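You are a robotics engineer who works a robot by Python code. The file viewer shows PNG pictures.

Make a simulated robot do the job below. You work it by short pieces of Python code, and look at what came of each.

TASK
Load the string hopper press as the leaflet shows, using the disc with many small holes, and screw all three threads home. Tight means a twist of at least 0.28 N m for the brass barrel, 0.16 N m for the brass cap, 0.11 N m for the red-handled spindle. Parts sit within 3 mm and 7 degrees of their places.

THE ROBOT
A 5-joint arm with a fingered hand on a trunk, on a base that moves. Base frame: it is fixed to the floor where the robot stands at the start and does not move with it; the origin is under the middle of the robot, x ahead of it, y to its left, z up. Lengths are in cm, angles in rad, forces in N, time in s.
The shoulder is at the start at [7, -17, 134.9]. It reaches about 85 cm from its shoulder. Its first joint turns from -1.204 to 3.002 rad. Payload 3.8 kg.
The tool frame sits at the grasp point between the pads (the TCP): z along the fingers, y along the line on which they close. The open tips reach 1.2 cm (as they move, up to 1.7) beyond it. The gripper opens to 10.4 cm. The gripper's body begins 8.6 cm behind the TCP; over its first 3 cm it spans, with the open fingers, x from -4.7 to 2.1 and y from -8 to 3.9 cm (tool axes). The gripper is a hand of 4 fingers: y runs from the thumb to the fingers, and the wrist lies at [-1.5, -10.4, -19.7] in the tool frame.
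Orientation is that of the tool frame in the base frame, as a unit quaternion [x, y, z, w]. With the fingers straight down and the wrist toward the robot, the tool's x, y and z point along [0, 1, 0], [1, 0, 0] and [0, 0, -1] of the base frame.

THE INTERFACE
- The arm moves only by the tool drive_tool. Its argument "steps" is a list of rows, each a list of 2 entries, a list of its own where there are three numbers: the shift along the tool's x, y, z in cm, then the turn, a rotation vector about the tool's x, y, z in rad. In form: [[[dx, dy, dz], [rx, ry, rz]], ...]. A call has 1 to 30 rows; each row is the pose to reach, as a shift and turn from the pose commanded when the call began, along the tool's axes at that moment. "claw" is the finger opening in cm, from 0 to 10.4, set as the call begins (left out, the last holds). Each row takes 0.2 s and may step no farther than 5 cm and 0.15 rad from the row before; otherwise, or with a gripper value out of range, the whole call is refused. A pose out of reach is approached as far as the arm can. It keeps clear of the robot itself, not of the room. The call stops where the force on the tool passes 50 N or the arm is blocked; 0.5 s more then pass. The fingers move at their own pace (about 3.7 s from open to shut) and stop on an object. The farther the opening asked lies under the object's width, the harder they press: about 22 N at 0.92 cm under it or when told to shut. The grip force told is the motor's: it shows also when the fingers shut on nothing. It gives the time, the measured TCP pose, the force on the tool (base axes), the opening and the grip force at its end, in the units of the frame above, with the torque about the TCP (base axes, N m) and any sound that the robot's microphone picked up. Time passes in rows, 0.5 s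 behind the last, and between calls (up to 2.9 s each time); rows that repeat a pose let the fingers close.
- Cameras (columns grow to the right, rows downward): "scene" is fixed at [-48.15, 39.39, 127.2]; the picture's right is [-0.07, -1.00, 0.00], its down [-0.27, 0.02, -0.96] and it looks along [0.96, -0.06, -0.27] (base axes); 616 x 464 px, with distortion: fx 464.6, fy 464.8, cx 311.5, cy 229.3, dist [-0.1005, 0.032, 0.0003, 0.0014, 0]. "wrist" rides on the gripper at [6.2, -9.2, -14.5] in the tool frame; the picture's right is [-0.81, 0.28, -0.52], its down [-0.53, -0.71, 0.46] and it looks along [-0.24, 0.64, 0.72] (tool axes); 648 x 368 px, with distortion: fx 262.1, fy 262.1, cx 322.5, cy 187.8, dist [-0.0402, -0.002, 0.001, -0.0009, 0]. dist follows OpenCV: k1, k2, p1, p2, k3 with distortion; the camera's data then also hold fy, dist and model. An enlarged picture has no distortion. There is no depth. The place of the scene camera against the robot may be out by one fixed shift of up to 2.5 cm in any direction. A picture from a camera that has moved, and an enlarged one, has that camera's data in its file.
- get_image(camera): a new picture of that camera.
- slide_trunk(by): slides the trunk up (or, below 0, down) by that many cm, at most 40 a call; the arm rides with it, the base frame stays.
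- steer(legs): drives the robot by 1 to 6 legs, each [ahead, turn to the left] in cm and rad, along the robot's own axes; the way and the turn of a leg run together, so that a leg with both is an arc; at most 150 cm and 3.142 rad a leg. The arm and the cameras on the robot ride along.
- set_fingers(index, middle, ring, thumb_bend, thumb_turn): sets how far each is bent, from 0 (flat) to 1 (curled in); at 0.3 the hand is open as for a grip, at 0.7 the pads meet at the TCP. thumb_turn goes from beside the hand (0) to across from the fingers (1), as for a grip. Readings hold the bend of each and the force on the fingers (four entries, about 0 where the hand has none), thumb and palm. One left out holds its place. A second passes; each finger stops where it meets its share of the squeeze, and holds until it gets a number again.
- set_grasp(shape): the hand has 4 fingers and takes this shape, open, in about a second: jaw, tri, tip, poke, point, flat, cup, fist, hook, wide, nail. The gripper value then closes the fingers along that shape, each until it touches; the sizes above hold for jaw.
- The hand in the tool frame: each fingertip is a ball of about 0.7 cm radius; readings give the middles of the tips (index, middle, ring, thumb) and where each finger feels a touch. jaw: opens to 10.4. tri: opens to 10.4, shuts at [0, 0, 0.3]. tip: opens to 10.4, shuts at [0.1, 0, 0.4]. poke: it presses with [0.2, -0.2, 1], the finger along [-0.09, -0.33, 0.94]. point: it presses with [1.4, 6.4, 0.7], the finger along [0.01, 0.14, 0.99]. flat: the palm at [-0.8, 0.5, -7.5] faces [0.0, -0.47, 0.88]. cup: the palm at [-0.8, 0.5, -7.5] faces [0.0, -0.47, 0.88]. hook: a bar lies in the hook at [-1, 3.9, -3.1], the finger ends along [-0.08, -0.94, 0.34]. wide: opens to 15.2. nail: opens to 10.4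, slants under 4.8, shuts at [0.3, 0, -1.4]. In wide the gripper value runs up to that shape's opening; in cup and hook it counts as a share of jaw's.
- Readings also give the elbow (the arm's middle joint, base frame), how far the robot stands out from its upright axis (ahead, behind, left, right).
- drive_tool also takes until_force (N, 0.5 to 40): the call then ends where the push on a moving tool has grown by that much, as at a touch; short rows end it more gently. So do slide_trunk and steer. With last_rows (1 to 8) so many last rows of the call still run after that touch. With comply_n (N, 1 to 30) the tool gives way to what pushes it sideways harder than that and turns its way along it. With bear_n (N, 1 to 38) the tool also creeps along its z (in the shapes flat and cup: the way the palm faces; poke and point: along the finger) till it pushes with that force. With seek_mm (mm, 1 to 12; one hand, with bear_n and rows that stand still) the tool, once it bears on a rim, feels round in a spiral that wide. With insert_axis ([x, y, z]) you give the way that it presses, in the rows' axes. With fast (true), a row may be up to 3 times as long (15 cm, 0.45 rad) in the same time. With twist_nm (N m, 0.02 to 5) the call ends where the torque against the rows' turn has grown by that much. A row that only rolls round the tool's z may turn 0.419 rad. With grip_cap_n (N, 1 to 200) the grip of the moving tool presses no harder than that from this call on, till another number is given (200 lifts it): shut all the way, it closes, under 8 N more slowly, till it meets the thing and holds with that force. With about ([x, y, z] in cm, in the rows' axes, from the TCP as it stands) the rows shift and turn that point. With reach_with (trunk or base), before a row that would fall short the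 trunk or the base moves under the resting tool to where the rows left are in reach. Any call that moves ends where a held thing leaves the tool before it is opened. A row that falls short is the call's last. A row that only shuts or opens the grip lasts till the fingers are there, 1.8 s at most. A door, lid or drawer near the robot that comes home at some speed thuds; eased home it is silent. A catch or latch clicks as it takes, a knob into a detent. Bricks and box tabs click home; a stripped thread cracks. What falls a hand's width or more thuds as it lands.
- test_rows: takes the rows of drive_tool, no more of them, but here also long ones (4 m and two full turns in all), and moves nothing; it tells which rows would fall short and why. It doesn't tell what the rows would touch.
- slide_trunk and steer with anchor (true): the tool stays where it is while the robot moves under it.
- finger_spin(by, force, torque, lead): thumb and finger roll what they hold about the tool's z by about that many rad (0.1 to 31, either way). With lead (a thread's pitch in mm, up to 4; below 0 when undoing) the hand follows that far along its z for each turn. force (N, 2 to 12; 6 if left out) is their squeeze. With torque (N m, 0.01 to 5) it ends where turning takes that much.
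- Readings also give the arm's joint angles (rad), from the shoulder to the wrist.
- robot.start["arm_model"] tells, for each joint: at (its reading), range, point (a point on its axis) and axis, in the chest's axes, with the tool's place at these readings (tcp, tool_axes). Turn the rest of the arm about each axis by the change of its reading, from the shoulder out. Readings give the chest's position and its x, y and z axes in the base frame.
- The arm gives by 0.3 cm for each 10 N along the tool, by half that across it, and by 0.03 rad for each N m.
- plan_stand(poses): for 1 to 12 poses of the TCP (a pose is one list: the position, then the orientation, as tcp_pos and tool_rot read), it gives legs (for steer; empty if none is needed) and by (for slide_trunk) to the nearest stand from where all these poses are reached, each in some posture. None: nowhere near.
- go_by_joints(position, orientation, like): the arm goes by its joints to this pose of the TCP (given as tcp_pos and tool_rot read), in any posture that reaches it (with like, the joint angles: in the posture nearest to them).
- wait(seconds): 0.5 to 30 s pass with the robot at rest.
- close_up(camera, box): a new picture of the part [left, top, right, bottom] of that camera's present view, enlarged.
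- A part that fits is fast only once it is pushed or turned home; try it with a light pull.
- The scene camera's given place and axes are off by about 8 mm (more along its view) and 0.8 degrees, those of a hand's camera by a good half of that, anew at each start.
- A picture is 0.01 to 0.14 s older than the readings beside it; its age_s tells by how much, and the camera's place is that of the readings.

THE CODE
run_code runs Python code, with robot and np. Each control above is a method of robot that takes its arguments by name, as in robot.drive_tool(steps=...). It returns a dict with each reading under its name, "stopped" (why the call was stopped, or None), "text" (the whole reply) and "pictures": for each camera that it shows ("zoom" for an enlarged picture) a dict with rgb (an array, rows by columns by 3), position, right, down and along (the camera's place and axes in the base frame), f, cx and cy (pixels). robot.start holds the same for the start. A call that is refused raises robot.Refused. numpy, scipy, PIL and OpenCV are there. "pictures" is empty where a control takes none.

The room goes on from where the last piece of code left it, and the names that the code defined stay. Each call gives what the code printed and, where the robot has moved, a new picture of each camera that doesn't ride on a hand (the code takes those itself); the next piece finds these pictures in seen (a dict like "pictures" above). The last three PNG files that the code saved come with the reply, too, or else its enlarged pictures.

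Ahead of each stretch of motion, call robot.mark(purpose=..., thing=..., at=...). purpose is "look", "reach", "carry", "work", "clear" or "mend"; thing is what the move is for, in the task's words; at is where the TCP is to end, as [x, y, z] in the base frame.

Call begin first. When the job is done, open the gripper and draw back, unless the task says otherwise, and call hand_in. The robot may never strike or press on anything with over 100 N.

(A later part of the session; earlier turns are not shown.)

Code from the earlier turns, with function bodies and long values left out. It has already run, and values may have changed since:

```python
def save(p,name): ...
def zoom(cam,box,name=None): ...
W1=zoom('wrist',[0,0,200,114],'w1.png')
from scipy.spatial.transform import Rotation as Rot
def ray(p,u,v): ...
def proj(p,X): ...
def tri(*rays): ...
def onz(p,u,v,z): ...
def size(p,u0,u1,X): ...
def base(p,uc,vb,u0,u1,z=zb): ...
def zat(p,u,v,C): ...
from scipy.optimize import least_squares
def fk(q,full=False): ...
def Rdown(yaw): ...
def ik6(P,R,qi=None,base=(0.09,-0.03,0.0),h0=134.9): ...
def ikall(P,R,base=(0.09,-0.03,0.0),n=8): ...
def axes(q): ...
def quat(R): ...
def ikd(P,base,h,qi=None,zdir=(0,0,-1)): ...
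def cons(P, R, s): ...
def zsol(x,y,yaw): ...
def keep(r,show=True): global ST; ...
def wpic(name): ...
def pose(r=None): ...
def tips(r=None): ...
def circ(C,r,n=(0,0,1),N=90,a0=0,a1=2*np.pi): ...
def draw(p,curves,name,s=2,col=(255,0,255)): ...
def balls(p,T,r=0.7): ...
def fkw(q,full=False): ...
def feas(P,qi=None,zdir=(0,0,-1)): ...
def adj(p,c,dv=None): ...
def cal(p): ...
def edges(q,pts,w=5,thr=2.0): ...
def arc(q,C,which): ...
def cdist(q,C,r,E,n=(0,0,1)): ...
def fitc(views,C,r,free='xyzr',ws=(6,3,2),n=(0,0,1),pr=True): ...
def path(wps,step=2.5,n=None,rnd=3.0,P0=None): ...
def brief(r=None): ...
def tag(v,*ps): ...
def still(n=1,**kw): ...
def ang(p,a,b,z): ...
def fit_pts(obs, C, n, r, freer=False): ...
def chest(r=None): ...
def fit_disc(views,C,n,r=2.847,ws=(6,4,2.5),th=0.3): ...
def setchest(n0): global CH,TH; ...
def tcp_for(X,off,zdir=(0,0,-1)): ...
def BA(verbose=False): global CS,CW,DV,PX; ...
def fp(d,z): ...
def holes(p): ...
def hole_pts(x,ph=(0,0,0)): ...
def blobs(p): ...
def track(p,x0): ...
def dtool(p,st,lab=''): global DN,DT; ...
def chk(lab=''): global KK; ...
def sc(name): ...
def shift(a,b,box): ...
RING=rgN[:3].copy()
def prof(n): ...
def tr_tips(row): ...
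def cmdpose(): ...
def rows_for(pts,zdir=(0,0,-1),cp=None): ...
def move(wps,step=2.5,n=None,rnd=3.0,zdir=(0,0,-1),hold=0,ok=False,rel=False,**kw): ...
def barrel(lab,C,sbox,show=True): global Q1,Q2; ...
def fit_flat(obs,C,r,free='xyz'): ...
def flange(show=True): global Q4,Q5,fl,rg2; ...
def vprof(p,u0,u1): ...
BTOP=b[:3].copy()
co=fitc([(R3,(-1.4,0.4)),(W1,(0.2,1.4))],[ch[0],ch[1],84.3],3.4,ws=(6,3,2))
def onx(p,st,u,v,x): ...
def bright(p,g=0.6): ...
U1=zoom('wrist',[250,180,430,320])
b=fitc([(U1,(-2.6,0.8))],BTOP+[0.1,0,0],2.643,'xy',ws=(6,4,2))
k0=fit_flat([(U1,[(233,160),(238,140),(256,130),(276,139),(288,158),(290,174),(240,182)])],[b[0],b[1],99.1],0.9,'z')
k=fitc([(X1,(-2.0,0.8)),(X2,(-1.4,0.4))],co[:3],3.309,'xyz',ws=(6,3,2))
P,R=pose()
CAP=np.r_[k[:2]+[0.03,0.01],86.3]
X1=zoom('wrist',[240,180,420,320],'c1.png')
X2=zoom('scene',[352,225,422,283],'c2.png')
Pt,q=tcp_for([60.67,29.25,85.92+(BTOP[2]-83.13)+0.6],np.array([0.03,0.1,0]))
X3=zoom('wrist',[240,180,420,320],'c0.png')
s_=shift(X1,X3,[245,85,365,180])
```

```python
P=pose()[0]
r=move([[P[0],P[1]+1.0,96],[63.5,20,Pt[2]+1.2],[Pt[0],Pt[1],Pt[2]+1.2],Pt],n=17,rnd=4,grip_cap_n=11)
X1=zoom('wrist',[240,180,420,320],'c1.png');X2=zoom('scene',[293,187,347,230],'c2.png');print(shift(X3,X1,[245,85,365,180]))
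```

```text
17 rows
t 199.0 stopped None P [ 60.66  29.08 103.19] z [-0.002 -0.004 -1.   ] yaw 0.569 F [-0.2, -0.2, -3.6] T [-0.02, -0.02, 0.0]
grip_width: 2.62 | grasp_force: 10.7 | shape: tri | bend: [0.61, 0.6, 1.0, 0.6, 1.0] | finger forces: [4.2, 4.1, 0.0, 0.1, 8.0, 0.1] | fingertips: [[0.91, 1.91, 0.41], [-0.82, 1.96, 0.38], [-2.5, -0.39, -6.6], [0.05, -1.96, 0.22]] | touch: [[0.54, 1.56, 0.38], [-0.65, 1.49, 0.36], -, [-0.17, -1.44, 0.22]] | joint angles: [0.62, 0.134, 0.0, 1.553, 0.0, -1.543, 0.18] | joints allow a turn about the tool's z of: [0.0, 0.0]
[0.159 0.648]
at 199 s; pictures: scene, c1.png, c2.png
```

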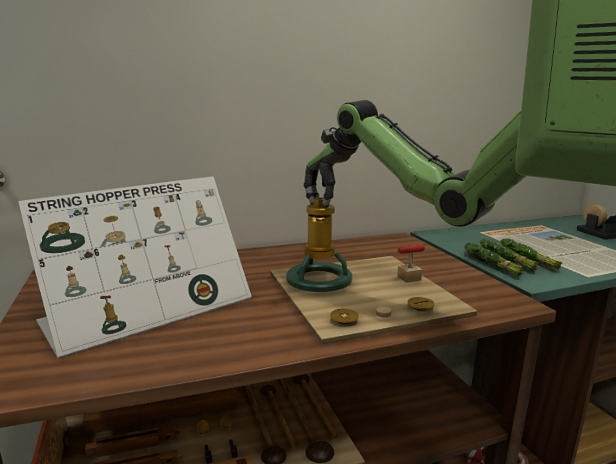

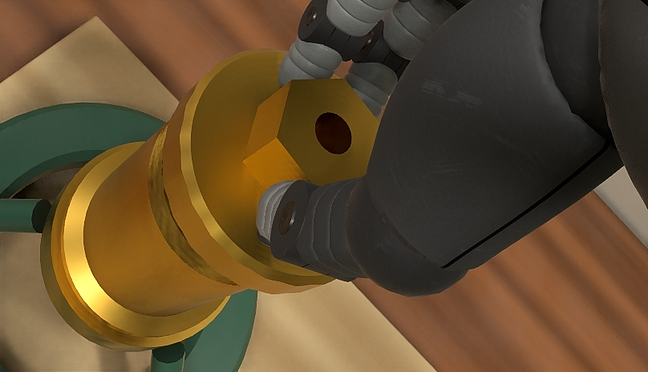

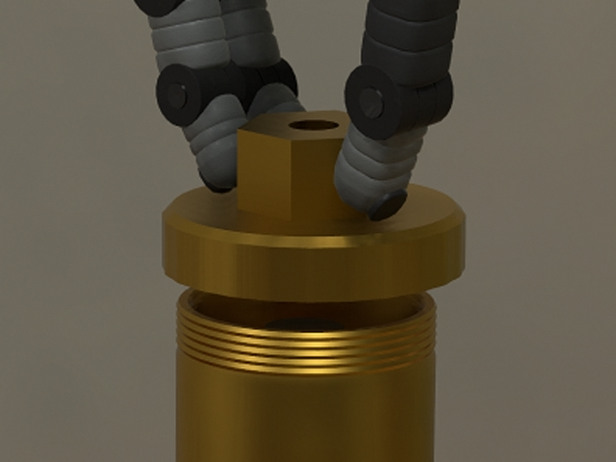

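```python
c0=fit_flat([(X1,[(196,86),(184,113),(180,140),(183,175),(196,210),(215,240),(240,264),(270,280),(300,285)]),(X2,[(163,221),(185,236),(240,244),(314,248),(390,245),(440,238),(465,224)])],BTOP+[0,0,1.8],3.309)
c1=fitc([(X1,(-1.6,1.2)),(X2,'near')],c0[:3],3.309,'xyz',ws=(3,2))
hh,e=tri(ray(cal(X1),333,133),ray(cal(X2),314,125));print('hole',hh,e)
t0=fit_flat([(X1,[(160,135),(151,160),(148,185),(153,215),(168,245),(192,270),(222,283)]),(X2,[(177,345),(200,364),(250,372),(306,376),(370,371),(415,362),(436,346)])],BTOP-[0,0,0.9],2.92,'xyzr');print(t0)
t1=fitc([(X1,(-1.2,1.0)),(X2,'near')],t0[:3],t0[3],'xyzr',ws=(2,1.5))
f1=fitc([(X1,(-1.2,1.0))],[t1[0],t1[1],RING[2]+0.53],3.522,'xy',ws=(4,3,2))
print(c1[:3]-t1[:3],c1[:3]-f1[:3])
cv=[circ(c1[:3],3.309),circ(t1[:3],t1[3]),circ(f1[:3],3.522),circ(c1[:3]-[0,0,1.17],3.309)]
draw(cal(X1),cv,'f1.png');draw(cal(bright(X2)),cv,'f2.png')
```

```text
fit [ 60.856  29.066 101.667   3.309] med 0.65 [66, 51]
hole [ 61.003  29.07  103.604] [0.04, 0.04]
[60.72  29.218 98.718  2.898]
fit [60.77  29.164 98.775  2.973] med 0.31 [63, 53]
fit [60.672 29.156 92.132  3.522] med 0.12 [70]
[ 0.086 -0.098  2.892] [ 0.184 -0.09   9.535]
at 199 s; pictures: f1.png, f2.png
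```

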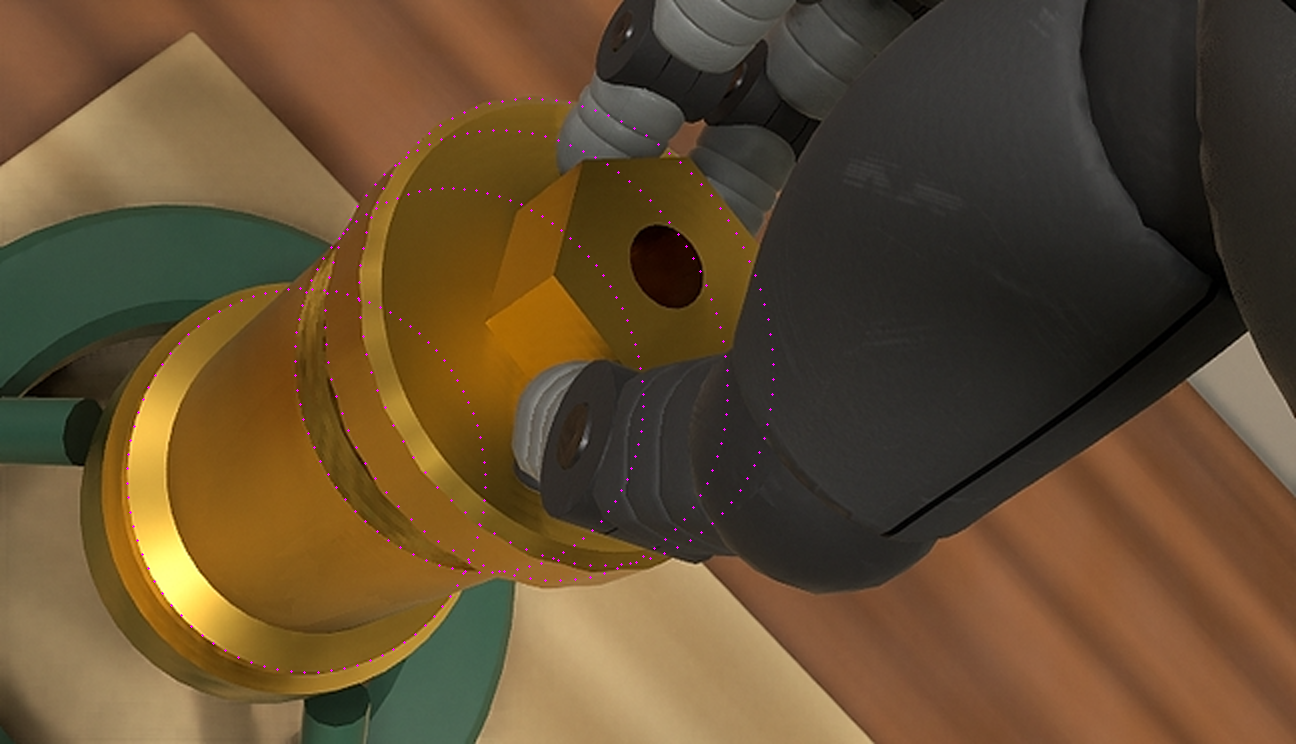

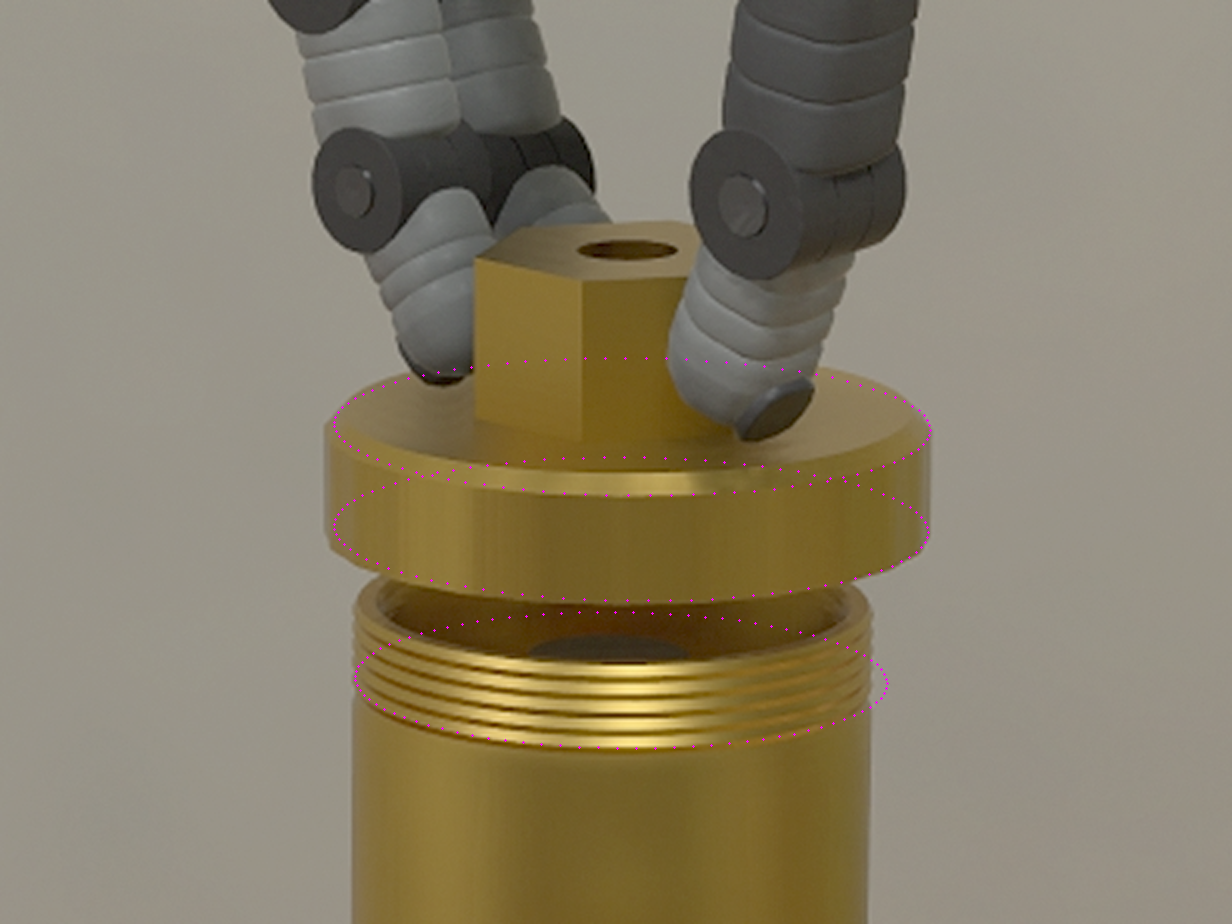

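```python
c0=fit_flat([(X1,[(196,86),(184,113),(180,140),(183,175),(196,210),(215,240),(240,264),(270,280),(300,285)]),(X2,[(162.5,217),(185,236),(240,245),(314,248),(390,244),(440,234),(465.5,218)])],c0[:3],3.35,'xyzr');print(c0,c0[:3]-t0[:3])
r=move([[-0.18,0.16,-0.35],[-0.18,0.16,-1.7]],rel=True,n=9,rnd=0.1,until_force=5,ok=True)
X1=zoom('wrist',[240,180,420,320],'c1.png');X2=zoom('scene',[293,187,347,230]);save(bright(X2),'c2.png');print(vprof(X2,295,320))
```

```text
[ 60.989  29.045 101.635   3.417] [ 0.27  -0.173  2.916]
9 rows
t 201.3 stopped stopped in row 9: the force on the tool changed by as much as was asked; the commanded pose now lies on the row's line, as far along as the tool got P [ 60.48  29.31 102.01] z [-0.006  0.001 -1.   ] yaw 0.576 F [0.7, -1.8, -0.7] T [0.01, -0.03, -0.07]
grip_width: 2.56 | grasp_force: 10.8 | shape: tri | bend: [0.62, 0.61, 1.0, 0.6, 1.0] | finger forces: [4.1, 5.9, 0.1, 0.0, 9.6, 0.0] | fingertips: [[0.9, 1.8, 0.41], [-0.82, 1.96, 0.38], [-2.5, -0.39, -6.6], [0.05, -1.96, 0.22]] | touch: [[0.59, 1.37, 0.4], [-0.77, 1.53, 0.37], -, [-0.13, -1.5, 0.22]] | joint angles: [0.604, 0.126, 0.0, 1.536, 0.0, -1.508, 0.176] | joints allow a turn about the tool's z of: [0.0, 0.0] | stopped in row 9: the force on the tool changed by as much as was asked; the commanded pose now lies on the row's line, as far along as the tool got
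[(28.3, 2), (31.5, 2), (37.4, 3), (161.7, 20), (172.1, 39), (182.7, 34), (193.0, 16), (290.9, 38), (302.8, 43), (305.6, 2), (355.9, 2), (359.0, 13), (364.5, 12), (368.1, 8), (373.1, 4), (377.3, 3)]
at 201 s; pictures: scene, c1.png, c2.png
```

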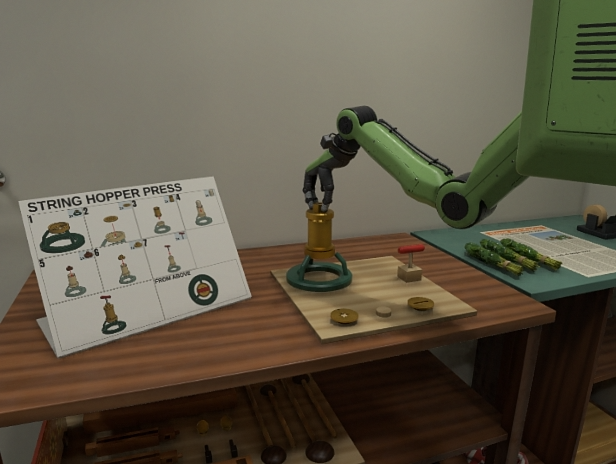

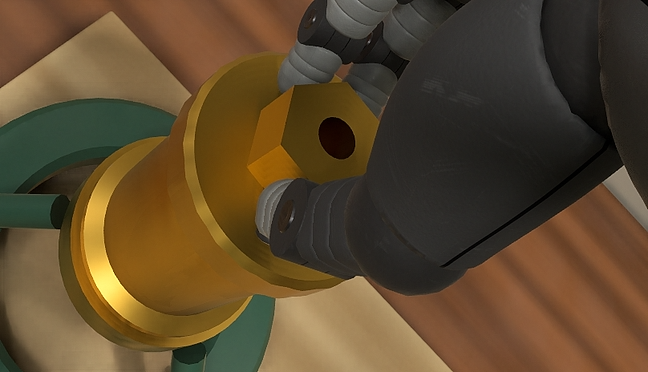

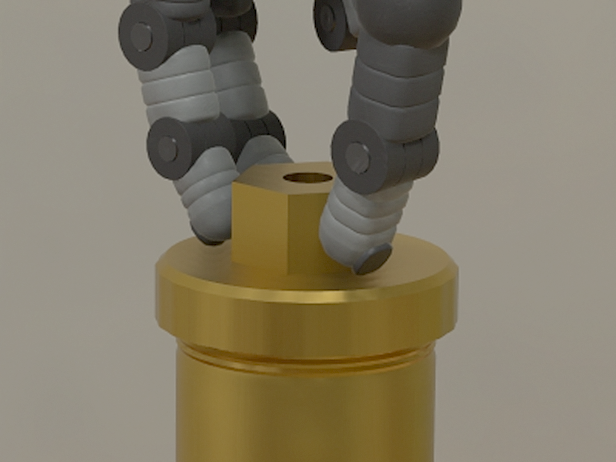

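```python
robot.mark(purpose='work',thing='brass cap',at=[60.5,29.3,101.5])
r=keep(robot.finger_spin(by=3.0,force=9,lead=2.6,torque=0.21),False);brief()
X1=zoom('wrist',[240,180,420,320],'c1.png');X2=zoom('scene',[293,187,347,230]);save(bright(X2),'c2.png');print(vprof(X2,295,320))
```

```text
t 214.1 stopped None P [ 60.46  29.44 101.8 ] z [-0.003  0.004 -1.   ] yaw 0.581 F [-0.2, -1.5, 0.8] T [-0.02, -0.02, 0.01]
grip_width: 3.23 | grasp_force: 0.0 | shape: tri | bend: [0.59, 0.56, 0.97, 0.57, 1.0] | finger forces: [0.3, 0.4, 0.1, 0.0, 0.1, 0.1] | fingertips: [[1.27, 2.08, 0.4], [-0.86, 2.46, 0.39], [-2.51, -0.64, -5.89], [-0.03, -2.36, 0.27]] | touch: [-, [-1.22, 2.28, 1.19], -, -] | joint angles: [0.602, 0.126, 0.0, 1.532, 0.0, -1.501, 0.176] | fingers rolled: 3.019 | strokes: 6
[(2.0, 2), (5.9, 1), (36.2, 2), (46.5, 3), (56.8, 23), (166.9, 19), (177.0, 38), (187.7, 36), (198.1, 12), (278.8, 5), (296.4, 40), (307.7, 41), (361.7, 15), (364.6, 16), (368.0, 10), (373.1, 6), (377.2, 7), (382.5, 1), (386.2, 1)]
at 214 s; pictures: scene, c1.png, c2.png
```

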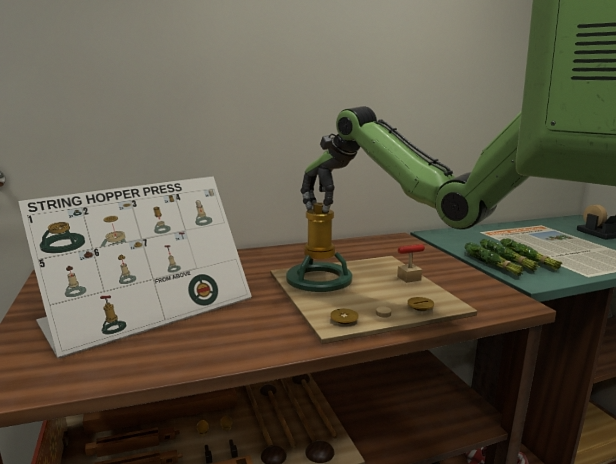

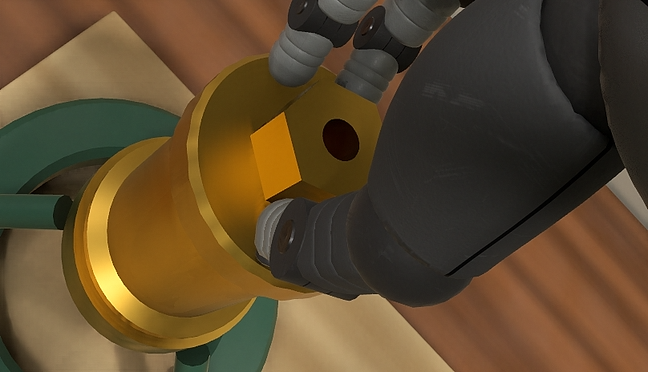

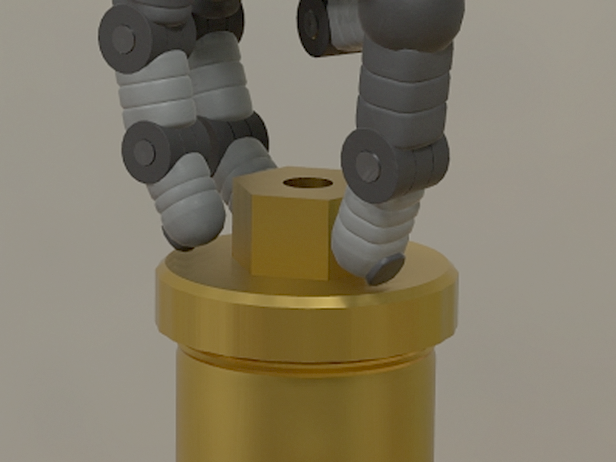

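```python
r=keep(robot.finger_spin(by=14.0,force=11,lead=1.9,torque=0.22),False);brief()
X1=zoom('wrist',[240,180,420,320],'c1.png');X2=zoom('scene',[293,187,347,230]);save(bright(X2),'c2.png');print(vprof(X2,295,320))
Q5=zoom('scene',[295,225,347,264]);print(vprof(Q5,280,305))
```

```text
t 265.6 stopped None P [ 60.39  29.36 101.35] z [-0.003  0.004 -1.   ] yaw 0.581 F [0.3, 0.0, 0.2] T [-0.01, -0.02, 0.0]
mean force: [0.85, 0.63, 0.98] | grip_width: 3.33 | grasp_force: 0.0 | shape: tri | bend: [0.58, 0.56, 0.97, 0.56, 1.0] | finger forces: [0.1, 0.0, 0.0, 0.1, 0.0, 0.0] | fingertips: [[1.25, 2.19, 0.39], [-0.86, 2.46, 0.39], [-2.52, -0.63, -5.9], [-0.04, -2.55, 0.26]] | joint angles: [0.597, 0.124, 0.0, 1.529, 0.0, -1.492, 0.176] | fingers rolled: 13.963 | strokes: 25
[(4.6, 2), (18.3, 3), (25.3, 1), (56.2, 2), (61.1, 2), (64.6, 3), (76.6, 20), (187.1, 19), (198.1, 33), (209.0, 32), (220.1, 16), (300.0, 2), (314.2, 2), (317.7, 45), (329.2, 47), (382.8, 6), (403.1, 2), (405.9, 1)]
[(270.0, 28), (291.4, 27), (310.5, 21), (317.1, 7), (322.2, 16), (398.0, 2), (404.5, 6), (435.7, 12)]
at 266 s; pictures: scene, c1.png, c2.png
```

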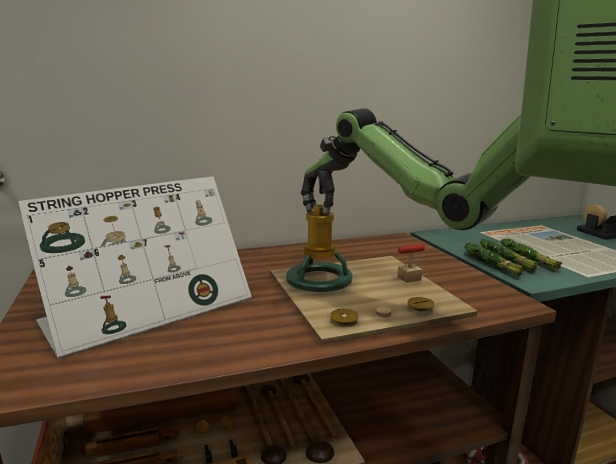

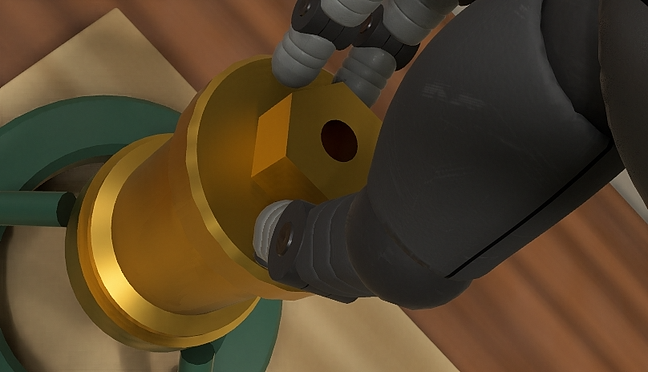

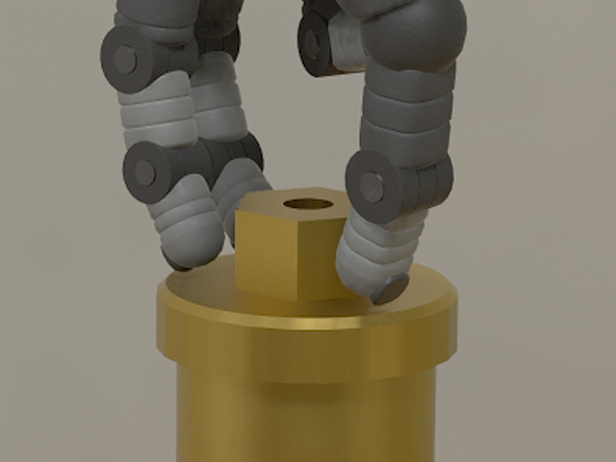

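```python
r=keep(robot.finger_spin(by=1.2,force=12,lead=1.9,torque=0.22),False);brief()
X1=zoom('wrist',[240,180,420,320],'c1.png');X2=zoom('scene',[293,187,347,230]);save(bright(X2),'c2.png');print(vprof(X2,295,320))
```

```text
t 277.1 stopped None P [ 60.39  29.33 101.31] z [-0.002  0.001 -1.   ] yaw 0.581 F [-1.2, -0.1, -0.1] T [-0.03, 0.01, 0.0]
mean force: [-0.12, 0.74, 0.13] | grip_width: 2.98 | grasp_force: 0.0 | shape: tri | bend: [0.6, 0.56, 0.98, 0.58, 1.0] | finger forces: [0.0, 0.0, 0.0, 0.1, 0.0, 0.0] | fingertips: [[1.4, 1.75, 0.52], [-0.66, 2.59, 0.42], [-2.49, -0.46, -6.03], [-0.3, -2.49, 0.34]] | joint angles: [0.595, 0.126, 0.0, 1.529, 0.0, -1.492, 0.176] | fingers rolled: 1.326 | strokes: 4
[(2.0, 5), (6.9, 2), (21.6, 3), (29.4, 1), (61.1, 2), (65.2, 3), (69.5, 4), (78.1, 15), (187.0, 19), (198.0, 32), (208.8, 32), (220.1, 15), (314.2, 2), (317.6, 43), (329.1, 45), (382.8, 6), (402.8, 2), (406.2, 1)]
at 277 s; pictures: scene, c1.png, c2.png
```

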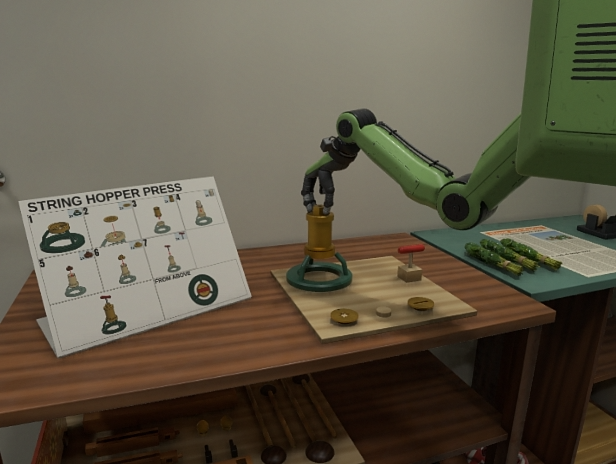

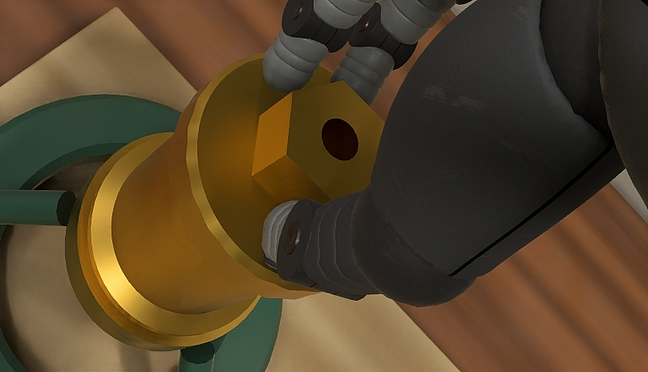

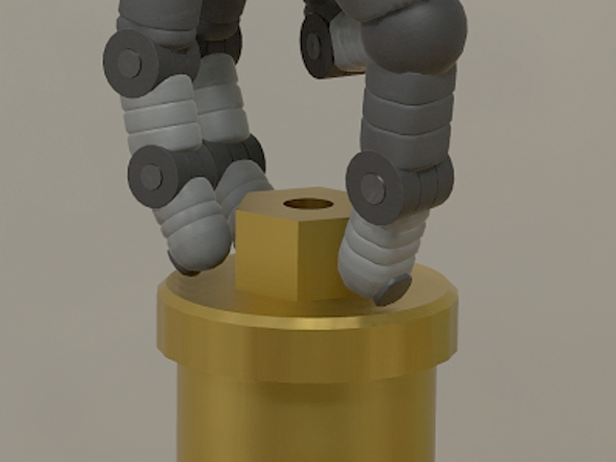

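```python
hh,e=tri(ray(cal(X1),340,139),ray(cal(X2),308.5,203.5));P,R=pose();print('hole',hh,e,R.T@(hh-P))
cp=cmdpose();P=cp[0];Pt=np.array([60.56,29.25,hh[2]-2.22]);print(P,Pt)
pts=[P+(Pt-P)*[t,t,0]+[0,0,0.3*min(1,3*t)] for t in np.arange(1,8)/7]+[Pt+[0,0,(P[2]+0.3-Pt[2])*(1-t)] for t in prof(4)]
rows,_=rows_for(pts,cp=cp)
robot.mark(purpose='work',thing='brass cap',at=Pt.tolist())
r=keep(robot.drive_tool(steps=rows,claw=7.7,grip_cap_n=200,until_force=4),False);brief()
X2=zoom('scene',[293,187,347,230]);save(bright(X2),'c0.png')
assert not r['stopped']
r=keep(robot.finger_spin(by=0.6,force=11,lead=2.4,torque=0.23),False);brief()
X1=zoom('wrist',[240,180,420,320],'c1.png');X2=zoom('scene',[293,187,347,230]);save(bright(X2),'c2.png');print(vprof(X2,295,320))
```

```text
hole [ 60.577  29.229 101.925] [0.03, 0.03] [-0.186  0.101 -0.615]
[ 60.453  29.385 101.337] [60.56  29.25  99.705]
t 279.8 stopped None P [60.34 29.15 99.57] z [-0.002  0.001 -1.   ] yaw 0.581 F [-0.9, 0.1, -0.2] T [0.03, 0.02, 0.0]
grip_width: 7.68 | grasp_force: 0.0 | shape: tri | bend: [0.4, 0.4, 0.95, 0.41, 0.99] | finger forces: [0.1, 0.0, 0.0, 0.0, 0.0, 0.0] | fingertips: [[0.92, 4.6, 0.39], [-0.9, 4.61, 0.48], [-2.51, -0.68, -5.49], [-0.02, -4.62, 0.34]] | joint angles: [0.569, 0.126, 0.0, 1.51, 0.0, -1.447, 0.18] | joints allow a turn about the tool's z of: [0.0, 0.0]
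t 285.5 stopped the twist at the wrist rose to the torque asked for P [60.34 29.12 99.57] z [-0.002  0.001 -1.   ] yaw 0.581 F [1.2, 0.5, 0.4] T [0.01, 0.0, -0.03]
mean force: [0.72, 0.71, -0.04] | grip_width: 7.05 | grasp_force: 0.0 | shape: tri | bend: [0.42, 0.42, 0.97, 0.44, 0.97] | finger forces: [0.1, 0.0, 0.1, 0.0, 0.0, 0.0] | fingertips: [[0.7, 4.29, 0.37], [-1.31, 4.22, 0.35], [-2.48, -0.62, -5.93], [0.36, -4.11, 0.26]] | joint angles: [0.569, 0.126, 0.0, 1.51, 0.0, -1.447, 0.18] | fingers rolled: 0.332 | strokes: 1 | stopped: the twist at the wrist rose to the torque asked for
[(37.6, 5), (42.2, 4), (77.7, 5), (82.3, 2), (95.8, 4), (102.8, 1), (136.6, 2), (146.4, 4), (149.3, 6), (187.8, 31), (198.2, 28), (209.0, 27), (219.9, 11), (314.3, 2), (318.0, 44), (324.9, 2), (329.2, 40), (383.2, 6), (402.7, 2), (406.4, 2)]
at 285 s; pictures: scene, c0.png, c1.png, c2.png
```

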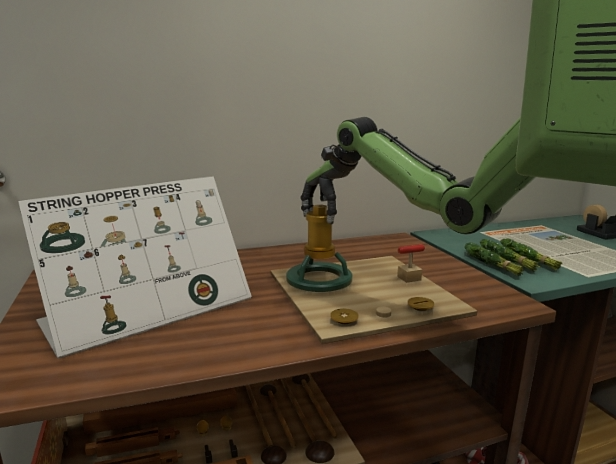

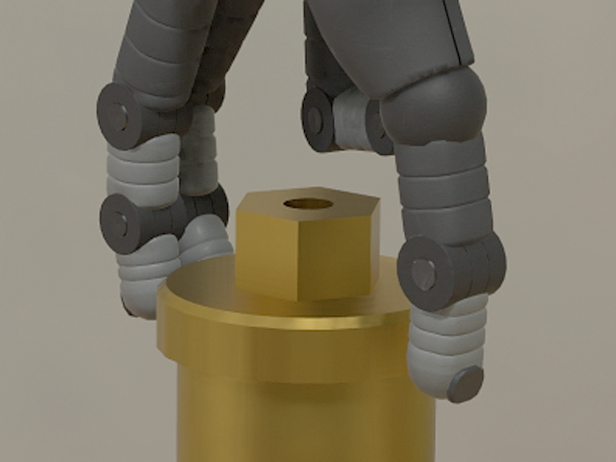

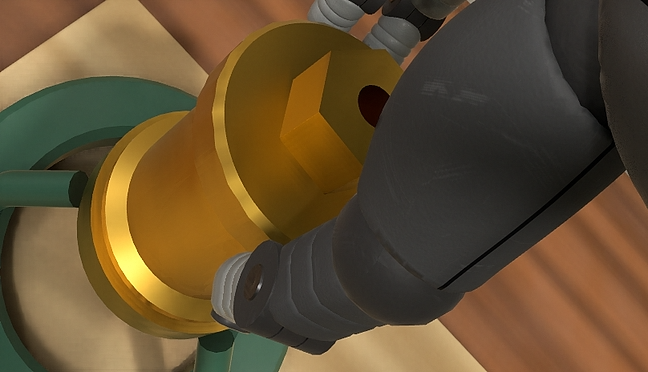

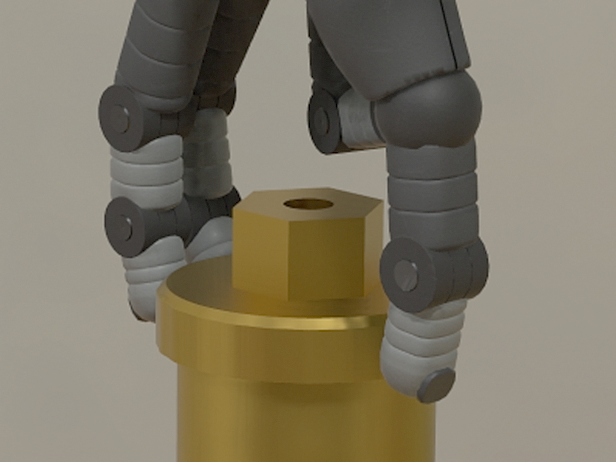

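```python
HOLE=hh.copy();SP=np.array([59.7,6.55,90.9])
robot.mark(purpose='reach',thing='red-handled spindle',at=[SP[0],SP[1],91.15])
P=pose()[0]
r=move([[P[0]+0.05,P[1],104.6],[60.3,20,104.3],[SP[0],SP[1],97.5],[SP[0],SP[1],94.5]],n=14,rnd=2.0,claw=7.6)
Y1=zoom('wrist',[230,170,430,330],'c1.png');Y2=zoom('scene',[378,225,446,285],'c2.png');STY=ST
```

```text
14 rows
t 288.7 stopped None P [59.49  6.48 94.78] z [-0.003 -0.003 -1.   ] yaw -0.116 F [0.0, -0.4, 0.3] T [-0.01, 0.0, -0.02]
grip_width: 7.8 | grasp_force: 0.0 | shape: tri | bend: [0.41, 0.41, 0.95, 0.4, 0.99] | finger forces: [0.1, 0.0, 0.0, 0.1, 0.0, 0.0] | fingertips: [[0.83, 4.5, 0.35], [-0.81, 4.49, 0.41], [-2.5, -0.71, -5.45], [-0.05, -4.67, 0.26]] | joint angles: [0.105, 0.517, 0.0, 1.909, 0.0, -1.623, 0.955] | joints allow a turn about the tool's z of: [0.0, 0.0]
at 289 s; pictures: scene, c1.png, c2.png
```

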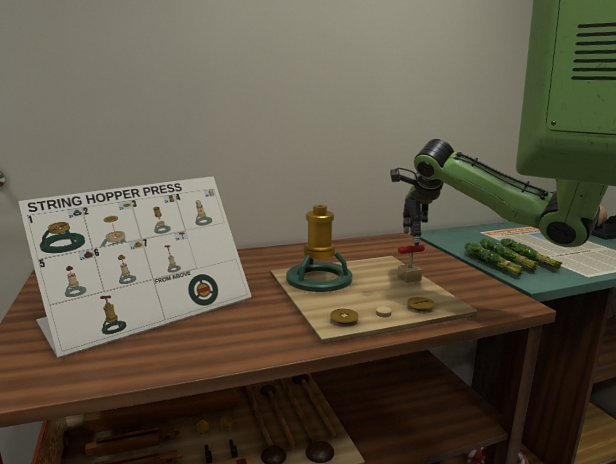

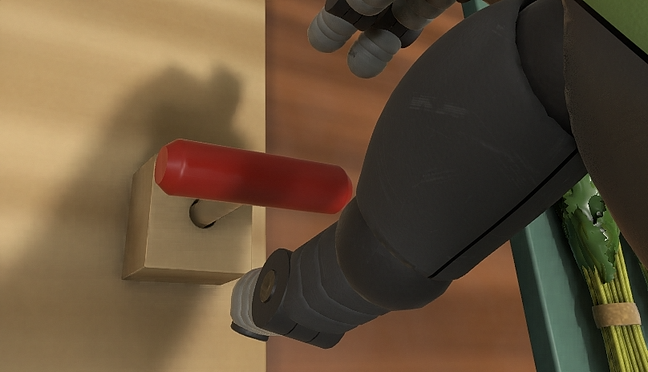

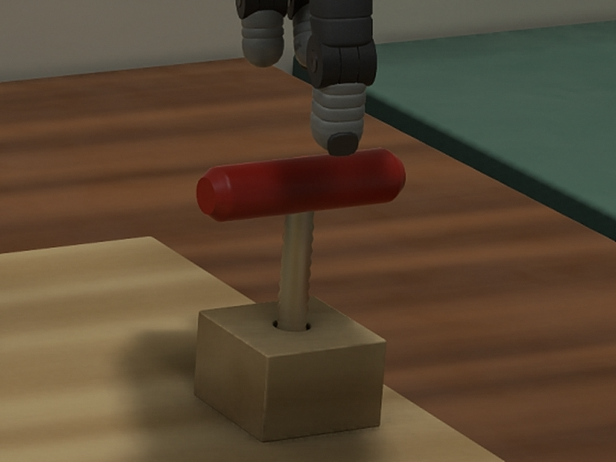

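```python
def linedist(o,d,C,a):
    n=np.cross(d,a);return abs((C-o)@n)/np.linalg.norm(n)
def sp_axes(x):
    Rm=Rot.from_rotvec([x[3],x[4],0]).as_matrix()@Rot.from_rotvec([0,0,x[5]]).as_matrix();return Rm[:,0],Rm[:,2]
def fit_sp(hs,rs,ends,x0,free=True):
    def f(x):
        h,n=sp_axes(x);res=[]
        for p,E in hs: res+=[linedist(*ray(cal(p),*uv),x[:3],h)-x[6] for uv in E]
        for p,E in rs: res+=[linedist(*ray(cal(p),*uv),x[:3],n)-x[7] for uv in E]
        for p,uv,sg in ends:
            o,d=ray(cal(p),*uv);res+=list(np.cross(x[:3]+sg*x[8]*h-o,d))
        return np.r_[res,(x[6:]-x0[6:])*(0.05 if free else 5),x[3:5]*0.02]
    s=least_squares(f,np.array(x0,float),loss='soft_l1',f_scale=0.03);print('sp',s.x,'ang',np.degrees(s.x[5]).round(1),'n',sp_axes(s.x)[1],np.abs(s.fun).mean().round(3));return s.x
xs=fit_sp([(Y1,[(185,140),(250,151),(330,165),(175,195),(250,204),(330,213)]),(Y2,[(220,166),(290,158),(380,149),(222,221),(300,212),(385,202)])],
 [(Y2,[(286,220),(279,320),(314,220),(308,320)]),(Y1,[(238,207),(212,223)])],[(Y1,(161,166),1),(Y2,(205,196),1),(Y2,(398,175),-1),(W1,(481,124),-1)],[59.85,6.5,90.9,0,0,1.75,0.9,0.47,3.45])
print(tri(ray(cal(Y1),203,213),ray(cal(Y2),292,326)))
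print(proj(cal(Y1),pose()[0]+pose()[1]@[0,0,8.0]))
```

```text
sp [59.534  6.587 91.041  0.001  0.016  1.846  0.869  0.447  3.568] ang 105.8 n [ 0.016 -0.001  1.   ] 0.014
(array([59.491,  6.632, 86.197]), [0.02, 0.02])
[[212.924 211.893]]
at 289 s; pictures: none, as the robot has not moved
```

```python
SP=xs[:3].copy();Pt,q=tcp_for([SP[0],SP[1],SP[2]+0.25],np.array([0.0,-0.02,0]))
r=move([Pt],n=8,claw=3.2)
r=still(4,claw=0.5,grip_cap_n=7)
Y1=zoom('wrist',[230,170,430,330],'c1.png');Y2=zoom('scene',[378,225,446,285],'c2.png');STY=ST
```

```text
8 rows
t 290.6 stopped None P [59.5   6.68 91.16] z [-0.001  0.001 -1.   ] yaw -0.051 F [0.0, 0.7, 0.2] T [-0.04, -0.01, -0.01]
grip_width: 3.03 | grasp_force: 0.2 | shape: tri | bend: [0.58, 0.58, 0.95, 0.58, 1.0] | finger forces: [0.0, 0.0, 0.1, 0.0, 0.1, 0.0] | fingertips: [[0.9, 2.31, 0.39], [-0.94, 2.29, 0.43], [-2.48, -0.7, -5.61], [-0.01, -2.45, 0.28]] | joint angles: [0.058, 0.497, 0.0, 1.836, 0.0, -1.473, 0.922] | joints allow a turn about the tool's z of: [0.0, 0.0]
t 292.2 stopped None P [59.52  6.69 91.16] z [-0.001  0.001 -1.   ] yaw -0.051 F [-0.5, -0.4, 0.0] T [0.02, 0.04, -0.03]
mean force: [0.11, -0.03, 0.07] | grip_width: 1.45 | grasp_force: 7.4 | shape: tri | bend: [0.65, 0.65, 1.0, 0.64, 1.0] | finger forces: [3.5, 3.5, 0.0, 0.1, 6.7, 0.0] | fingertips: [[0.88, 1.32, 0.45], [-0.75, 1.48, 0.47], [-2.54, -0.54, -6.37], [0.01, -1.49, 0.26]] | touch: [[0.97, 0.81, 0.29], [-0.96, 0.87, 0.33], -, [0.06, -0.9, 0.21]] | joint angles: [0.058, 0.497, 0.0, 1.836, 0.0, -1.473, 0.922] | joints allow a turn about the tool's z of: [0.0, 0.0]
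at 292 s; pictures: scene, c1.png, c2.png
```

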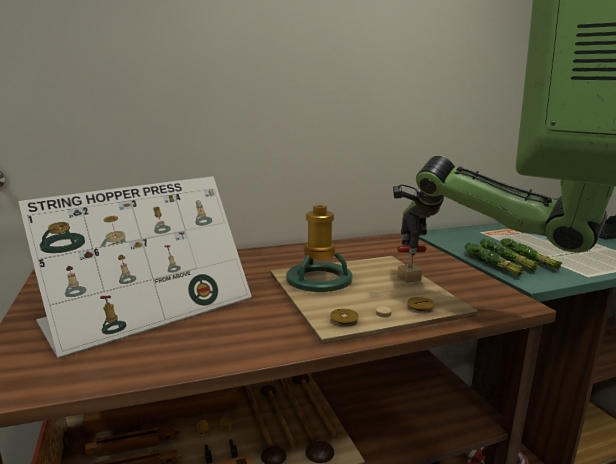

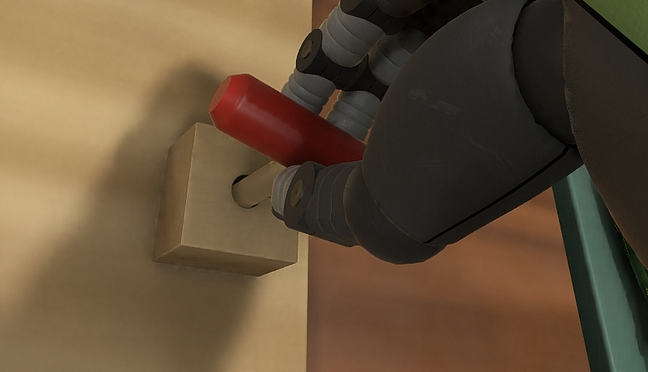

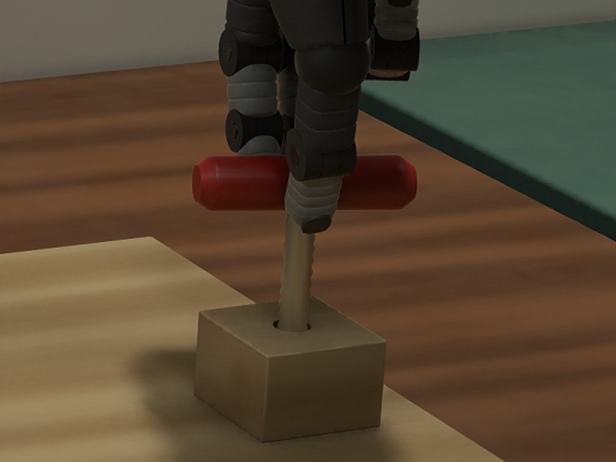

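```python
P=cmdpose()[0];Pt=np.array([HOLE[0],HOLE[1],110.7])
robot.mark(purpose='carry',thing='red-handled spindle',at=[Pt[0],Pt[1],109.3])
r=move([[P[0],P[1],97.5],[60.3,22,111.3],[Pt[0],Pt[1],111.6],Pt],n=20,rnd=2.5)
Y1=zoom('wrist',[250,185,390,297],'c1.png');Y2=zoom('scene',[285,160,357,222],'c2.png');STY=ST
```

```text
20 rows
t 296.6 stopped None P [ 60.46  29.14 110.75] z [-0.003 -0.001 -1.   ] yaw 0.563 F [0.7, 0.6, -0.9] T [-0.02, 0.0, 0.02]
grip_width: 1.35 | grasp_force: 6.6 | shape: tri | bend: [0.65, 0.65, 1.0, 0.65, 1.0] | finger forces: [3.4, 2.7, 0.0, 0.1, 5.9, 0.0] | fingertips: [[0.88, 1.32, 0.45], [-0.75, 1.48, 0.47], [-2.43, -0.36, -6.48], [0.02, -1.46, 0.32]] | touch: [[0.96, 0.83, 0.31], [-0.84, 0.81, 0.31], -, [0.07, -0.88, 0.17]] | joint angles: [0.745, 0.136, 0.0, 1.621, 0.0, -1.737, 0.169] | joints allow a turn about the tool's z of: [0.0, 0.0]
at 297 s; pictures: scene, c1.png, c2.png
```

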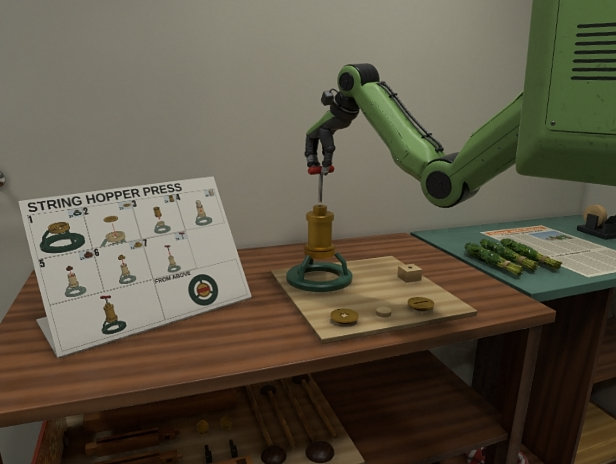

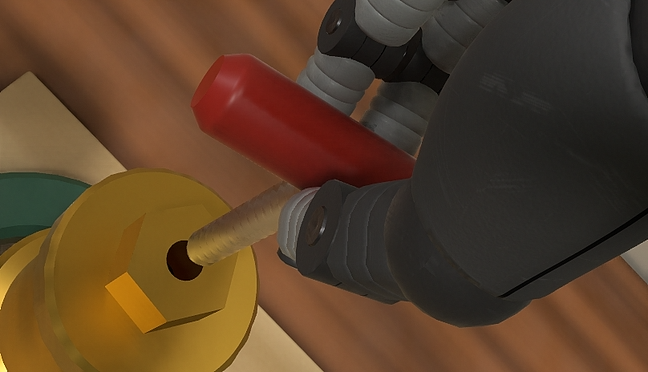

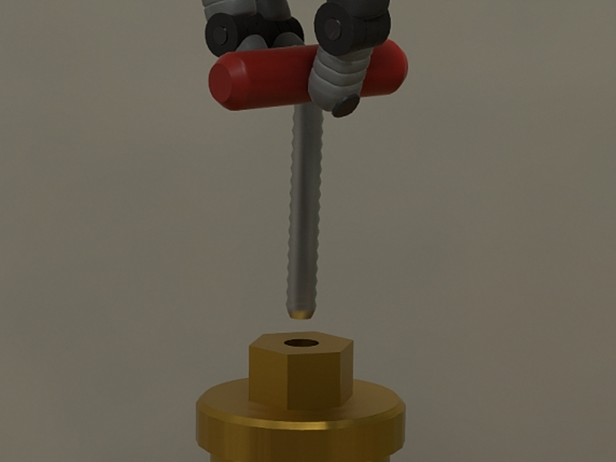

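```python
Y3=zoom('wrist',[262,225,370,286]);Y4=zoom('scene',[298,176,344,214]);save(Y3,'c1.png');save(bright(Y4),'c2.png')
hc,e=tri(ray(cal(Y1),184,260),ray(cal(Y2),301.5,342.5));hf=fitc([(Y3,(-1.8,1.8)),(Y4,'all')],hc,0.556,'xyz',ws=(4,2))
xs=fit_sp([(Y1,[(250,56),(350,118),(410,157),(208,135),(250,158),(285,180)]),(Y2,[(235,52),(300,46),(232,109),(300,103),(385,95)])],
 [(Y2,[(294,115),(290,210),(286.5,300),(323,115),(319.5,210),(316,300)]),(Y1,[(193,234),(240,206),(282,183),(208,264),(245,247),(275,233)])],[(Y1,(207,84),1),(Y2,(220,83),1)],np.r_[pose()[0],0,0,2.13,0.869,0.447,3.5],False)
h,n=sp_axes(xs);o,d=ray(cal(Y2),300.5,316.5);t=np.linalg.lstsq(np.c_[n,-d],o-xs[:3],rcond=None)[0];TIP=xs[:3]+t[0]*n;print('len',t[0],'tip',TIP,TIP-hf[:3],'handle',xs[:3]-hf[:3])
cv=[circ(hf[:3],0.556,N=30),circ(TIP+0.25*n,0.447,n,N=30),circ(TIP+3*n,0.447,n,N=30),circ(TIP+5*n,0.447,n,N=30)]
draw(cal(Y3),cv,'c1.png');draw(cal(bright(Y4)),cv,'c2.png')
```

```text
fit [ 60.544  29.305 101.941   0.556] med 0.32 [70, 69]
sp [ 60.518  29.113 110.56    0.025  -0.005   2.149   0.871   0.452   3.501] ang 123.1 n [-0.005 -0.025  1.   ] 0.017
len -7.7789027604304755 tip [ 60.558  29.309 102.784] [0.015 0.004 0.843] handle [-0.025 -0.192  8.62 ]
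at 297 s; pictures: c1.png, c2.png
```

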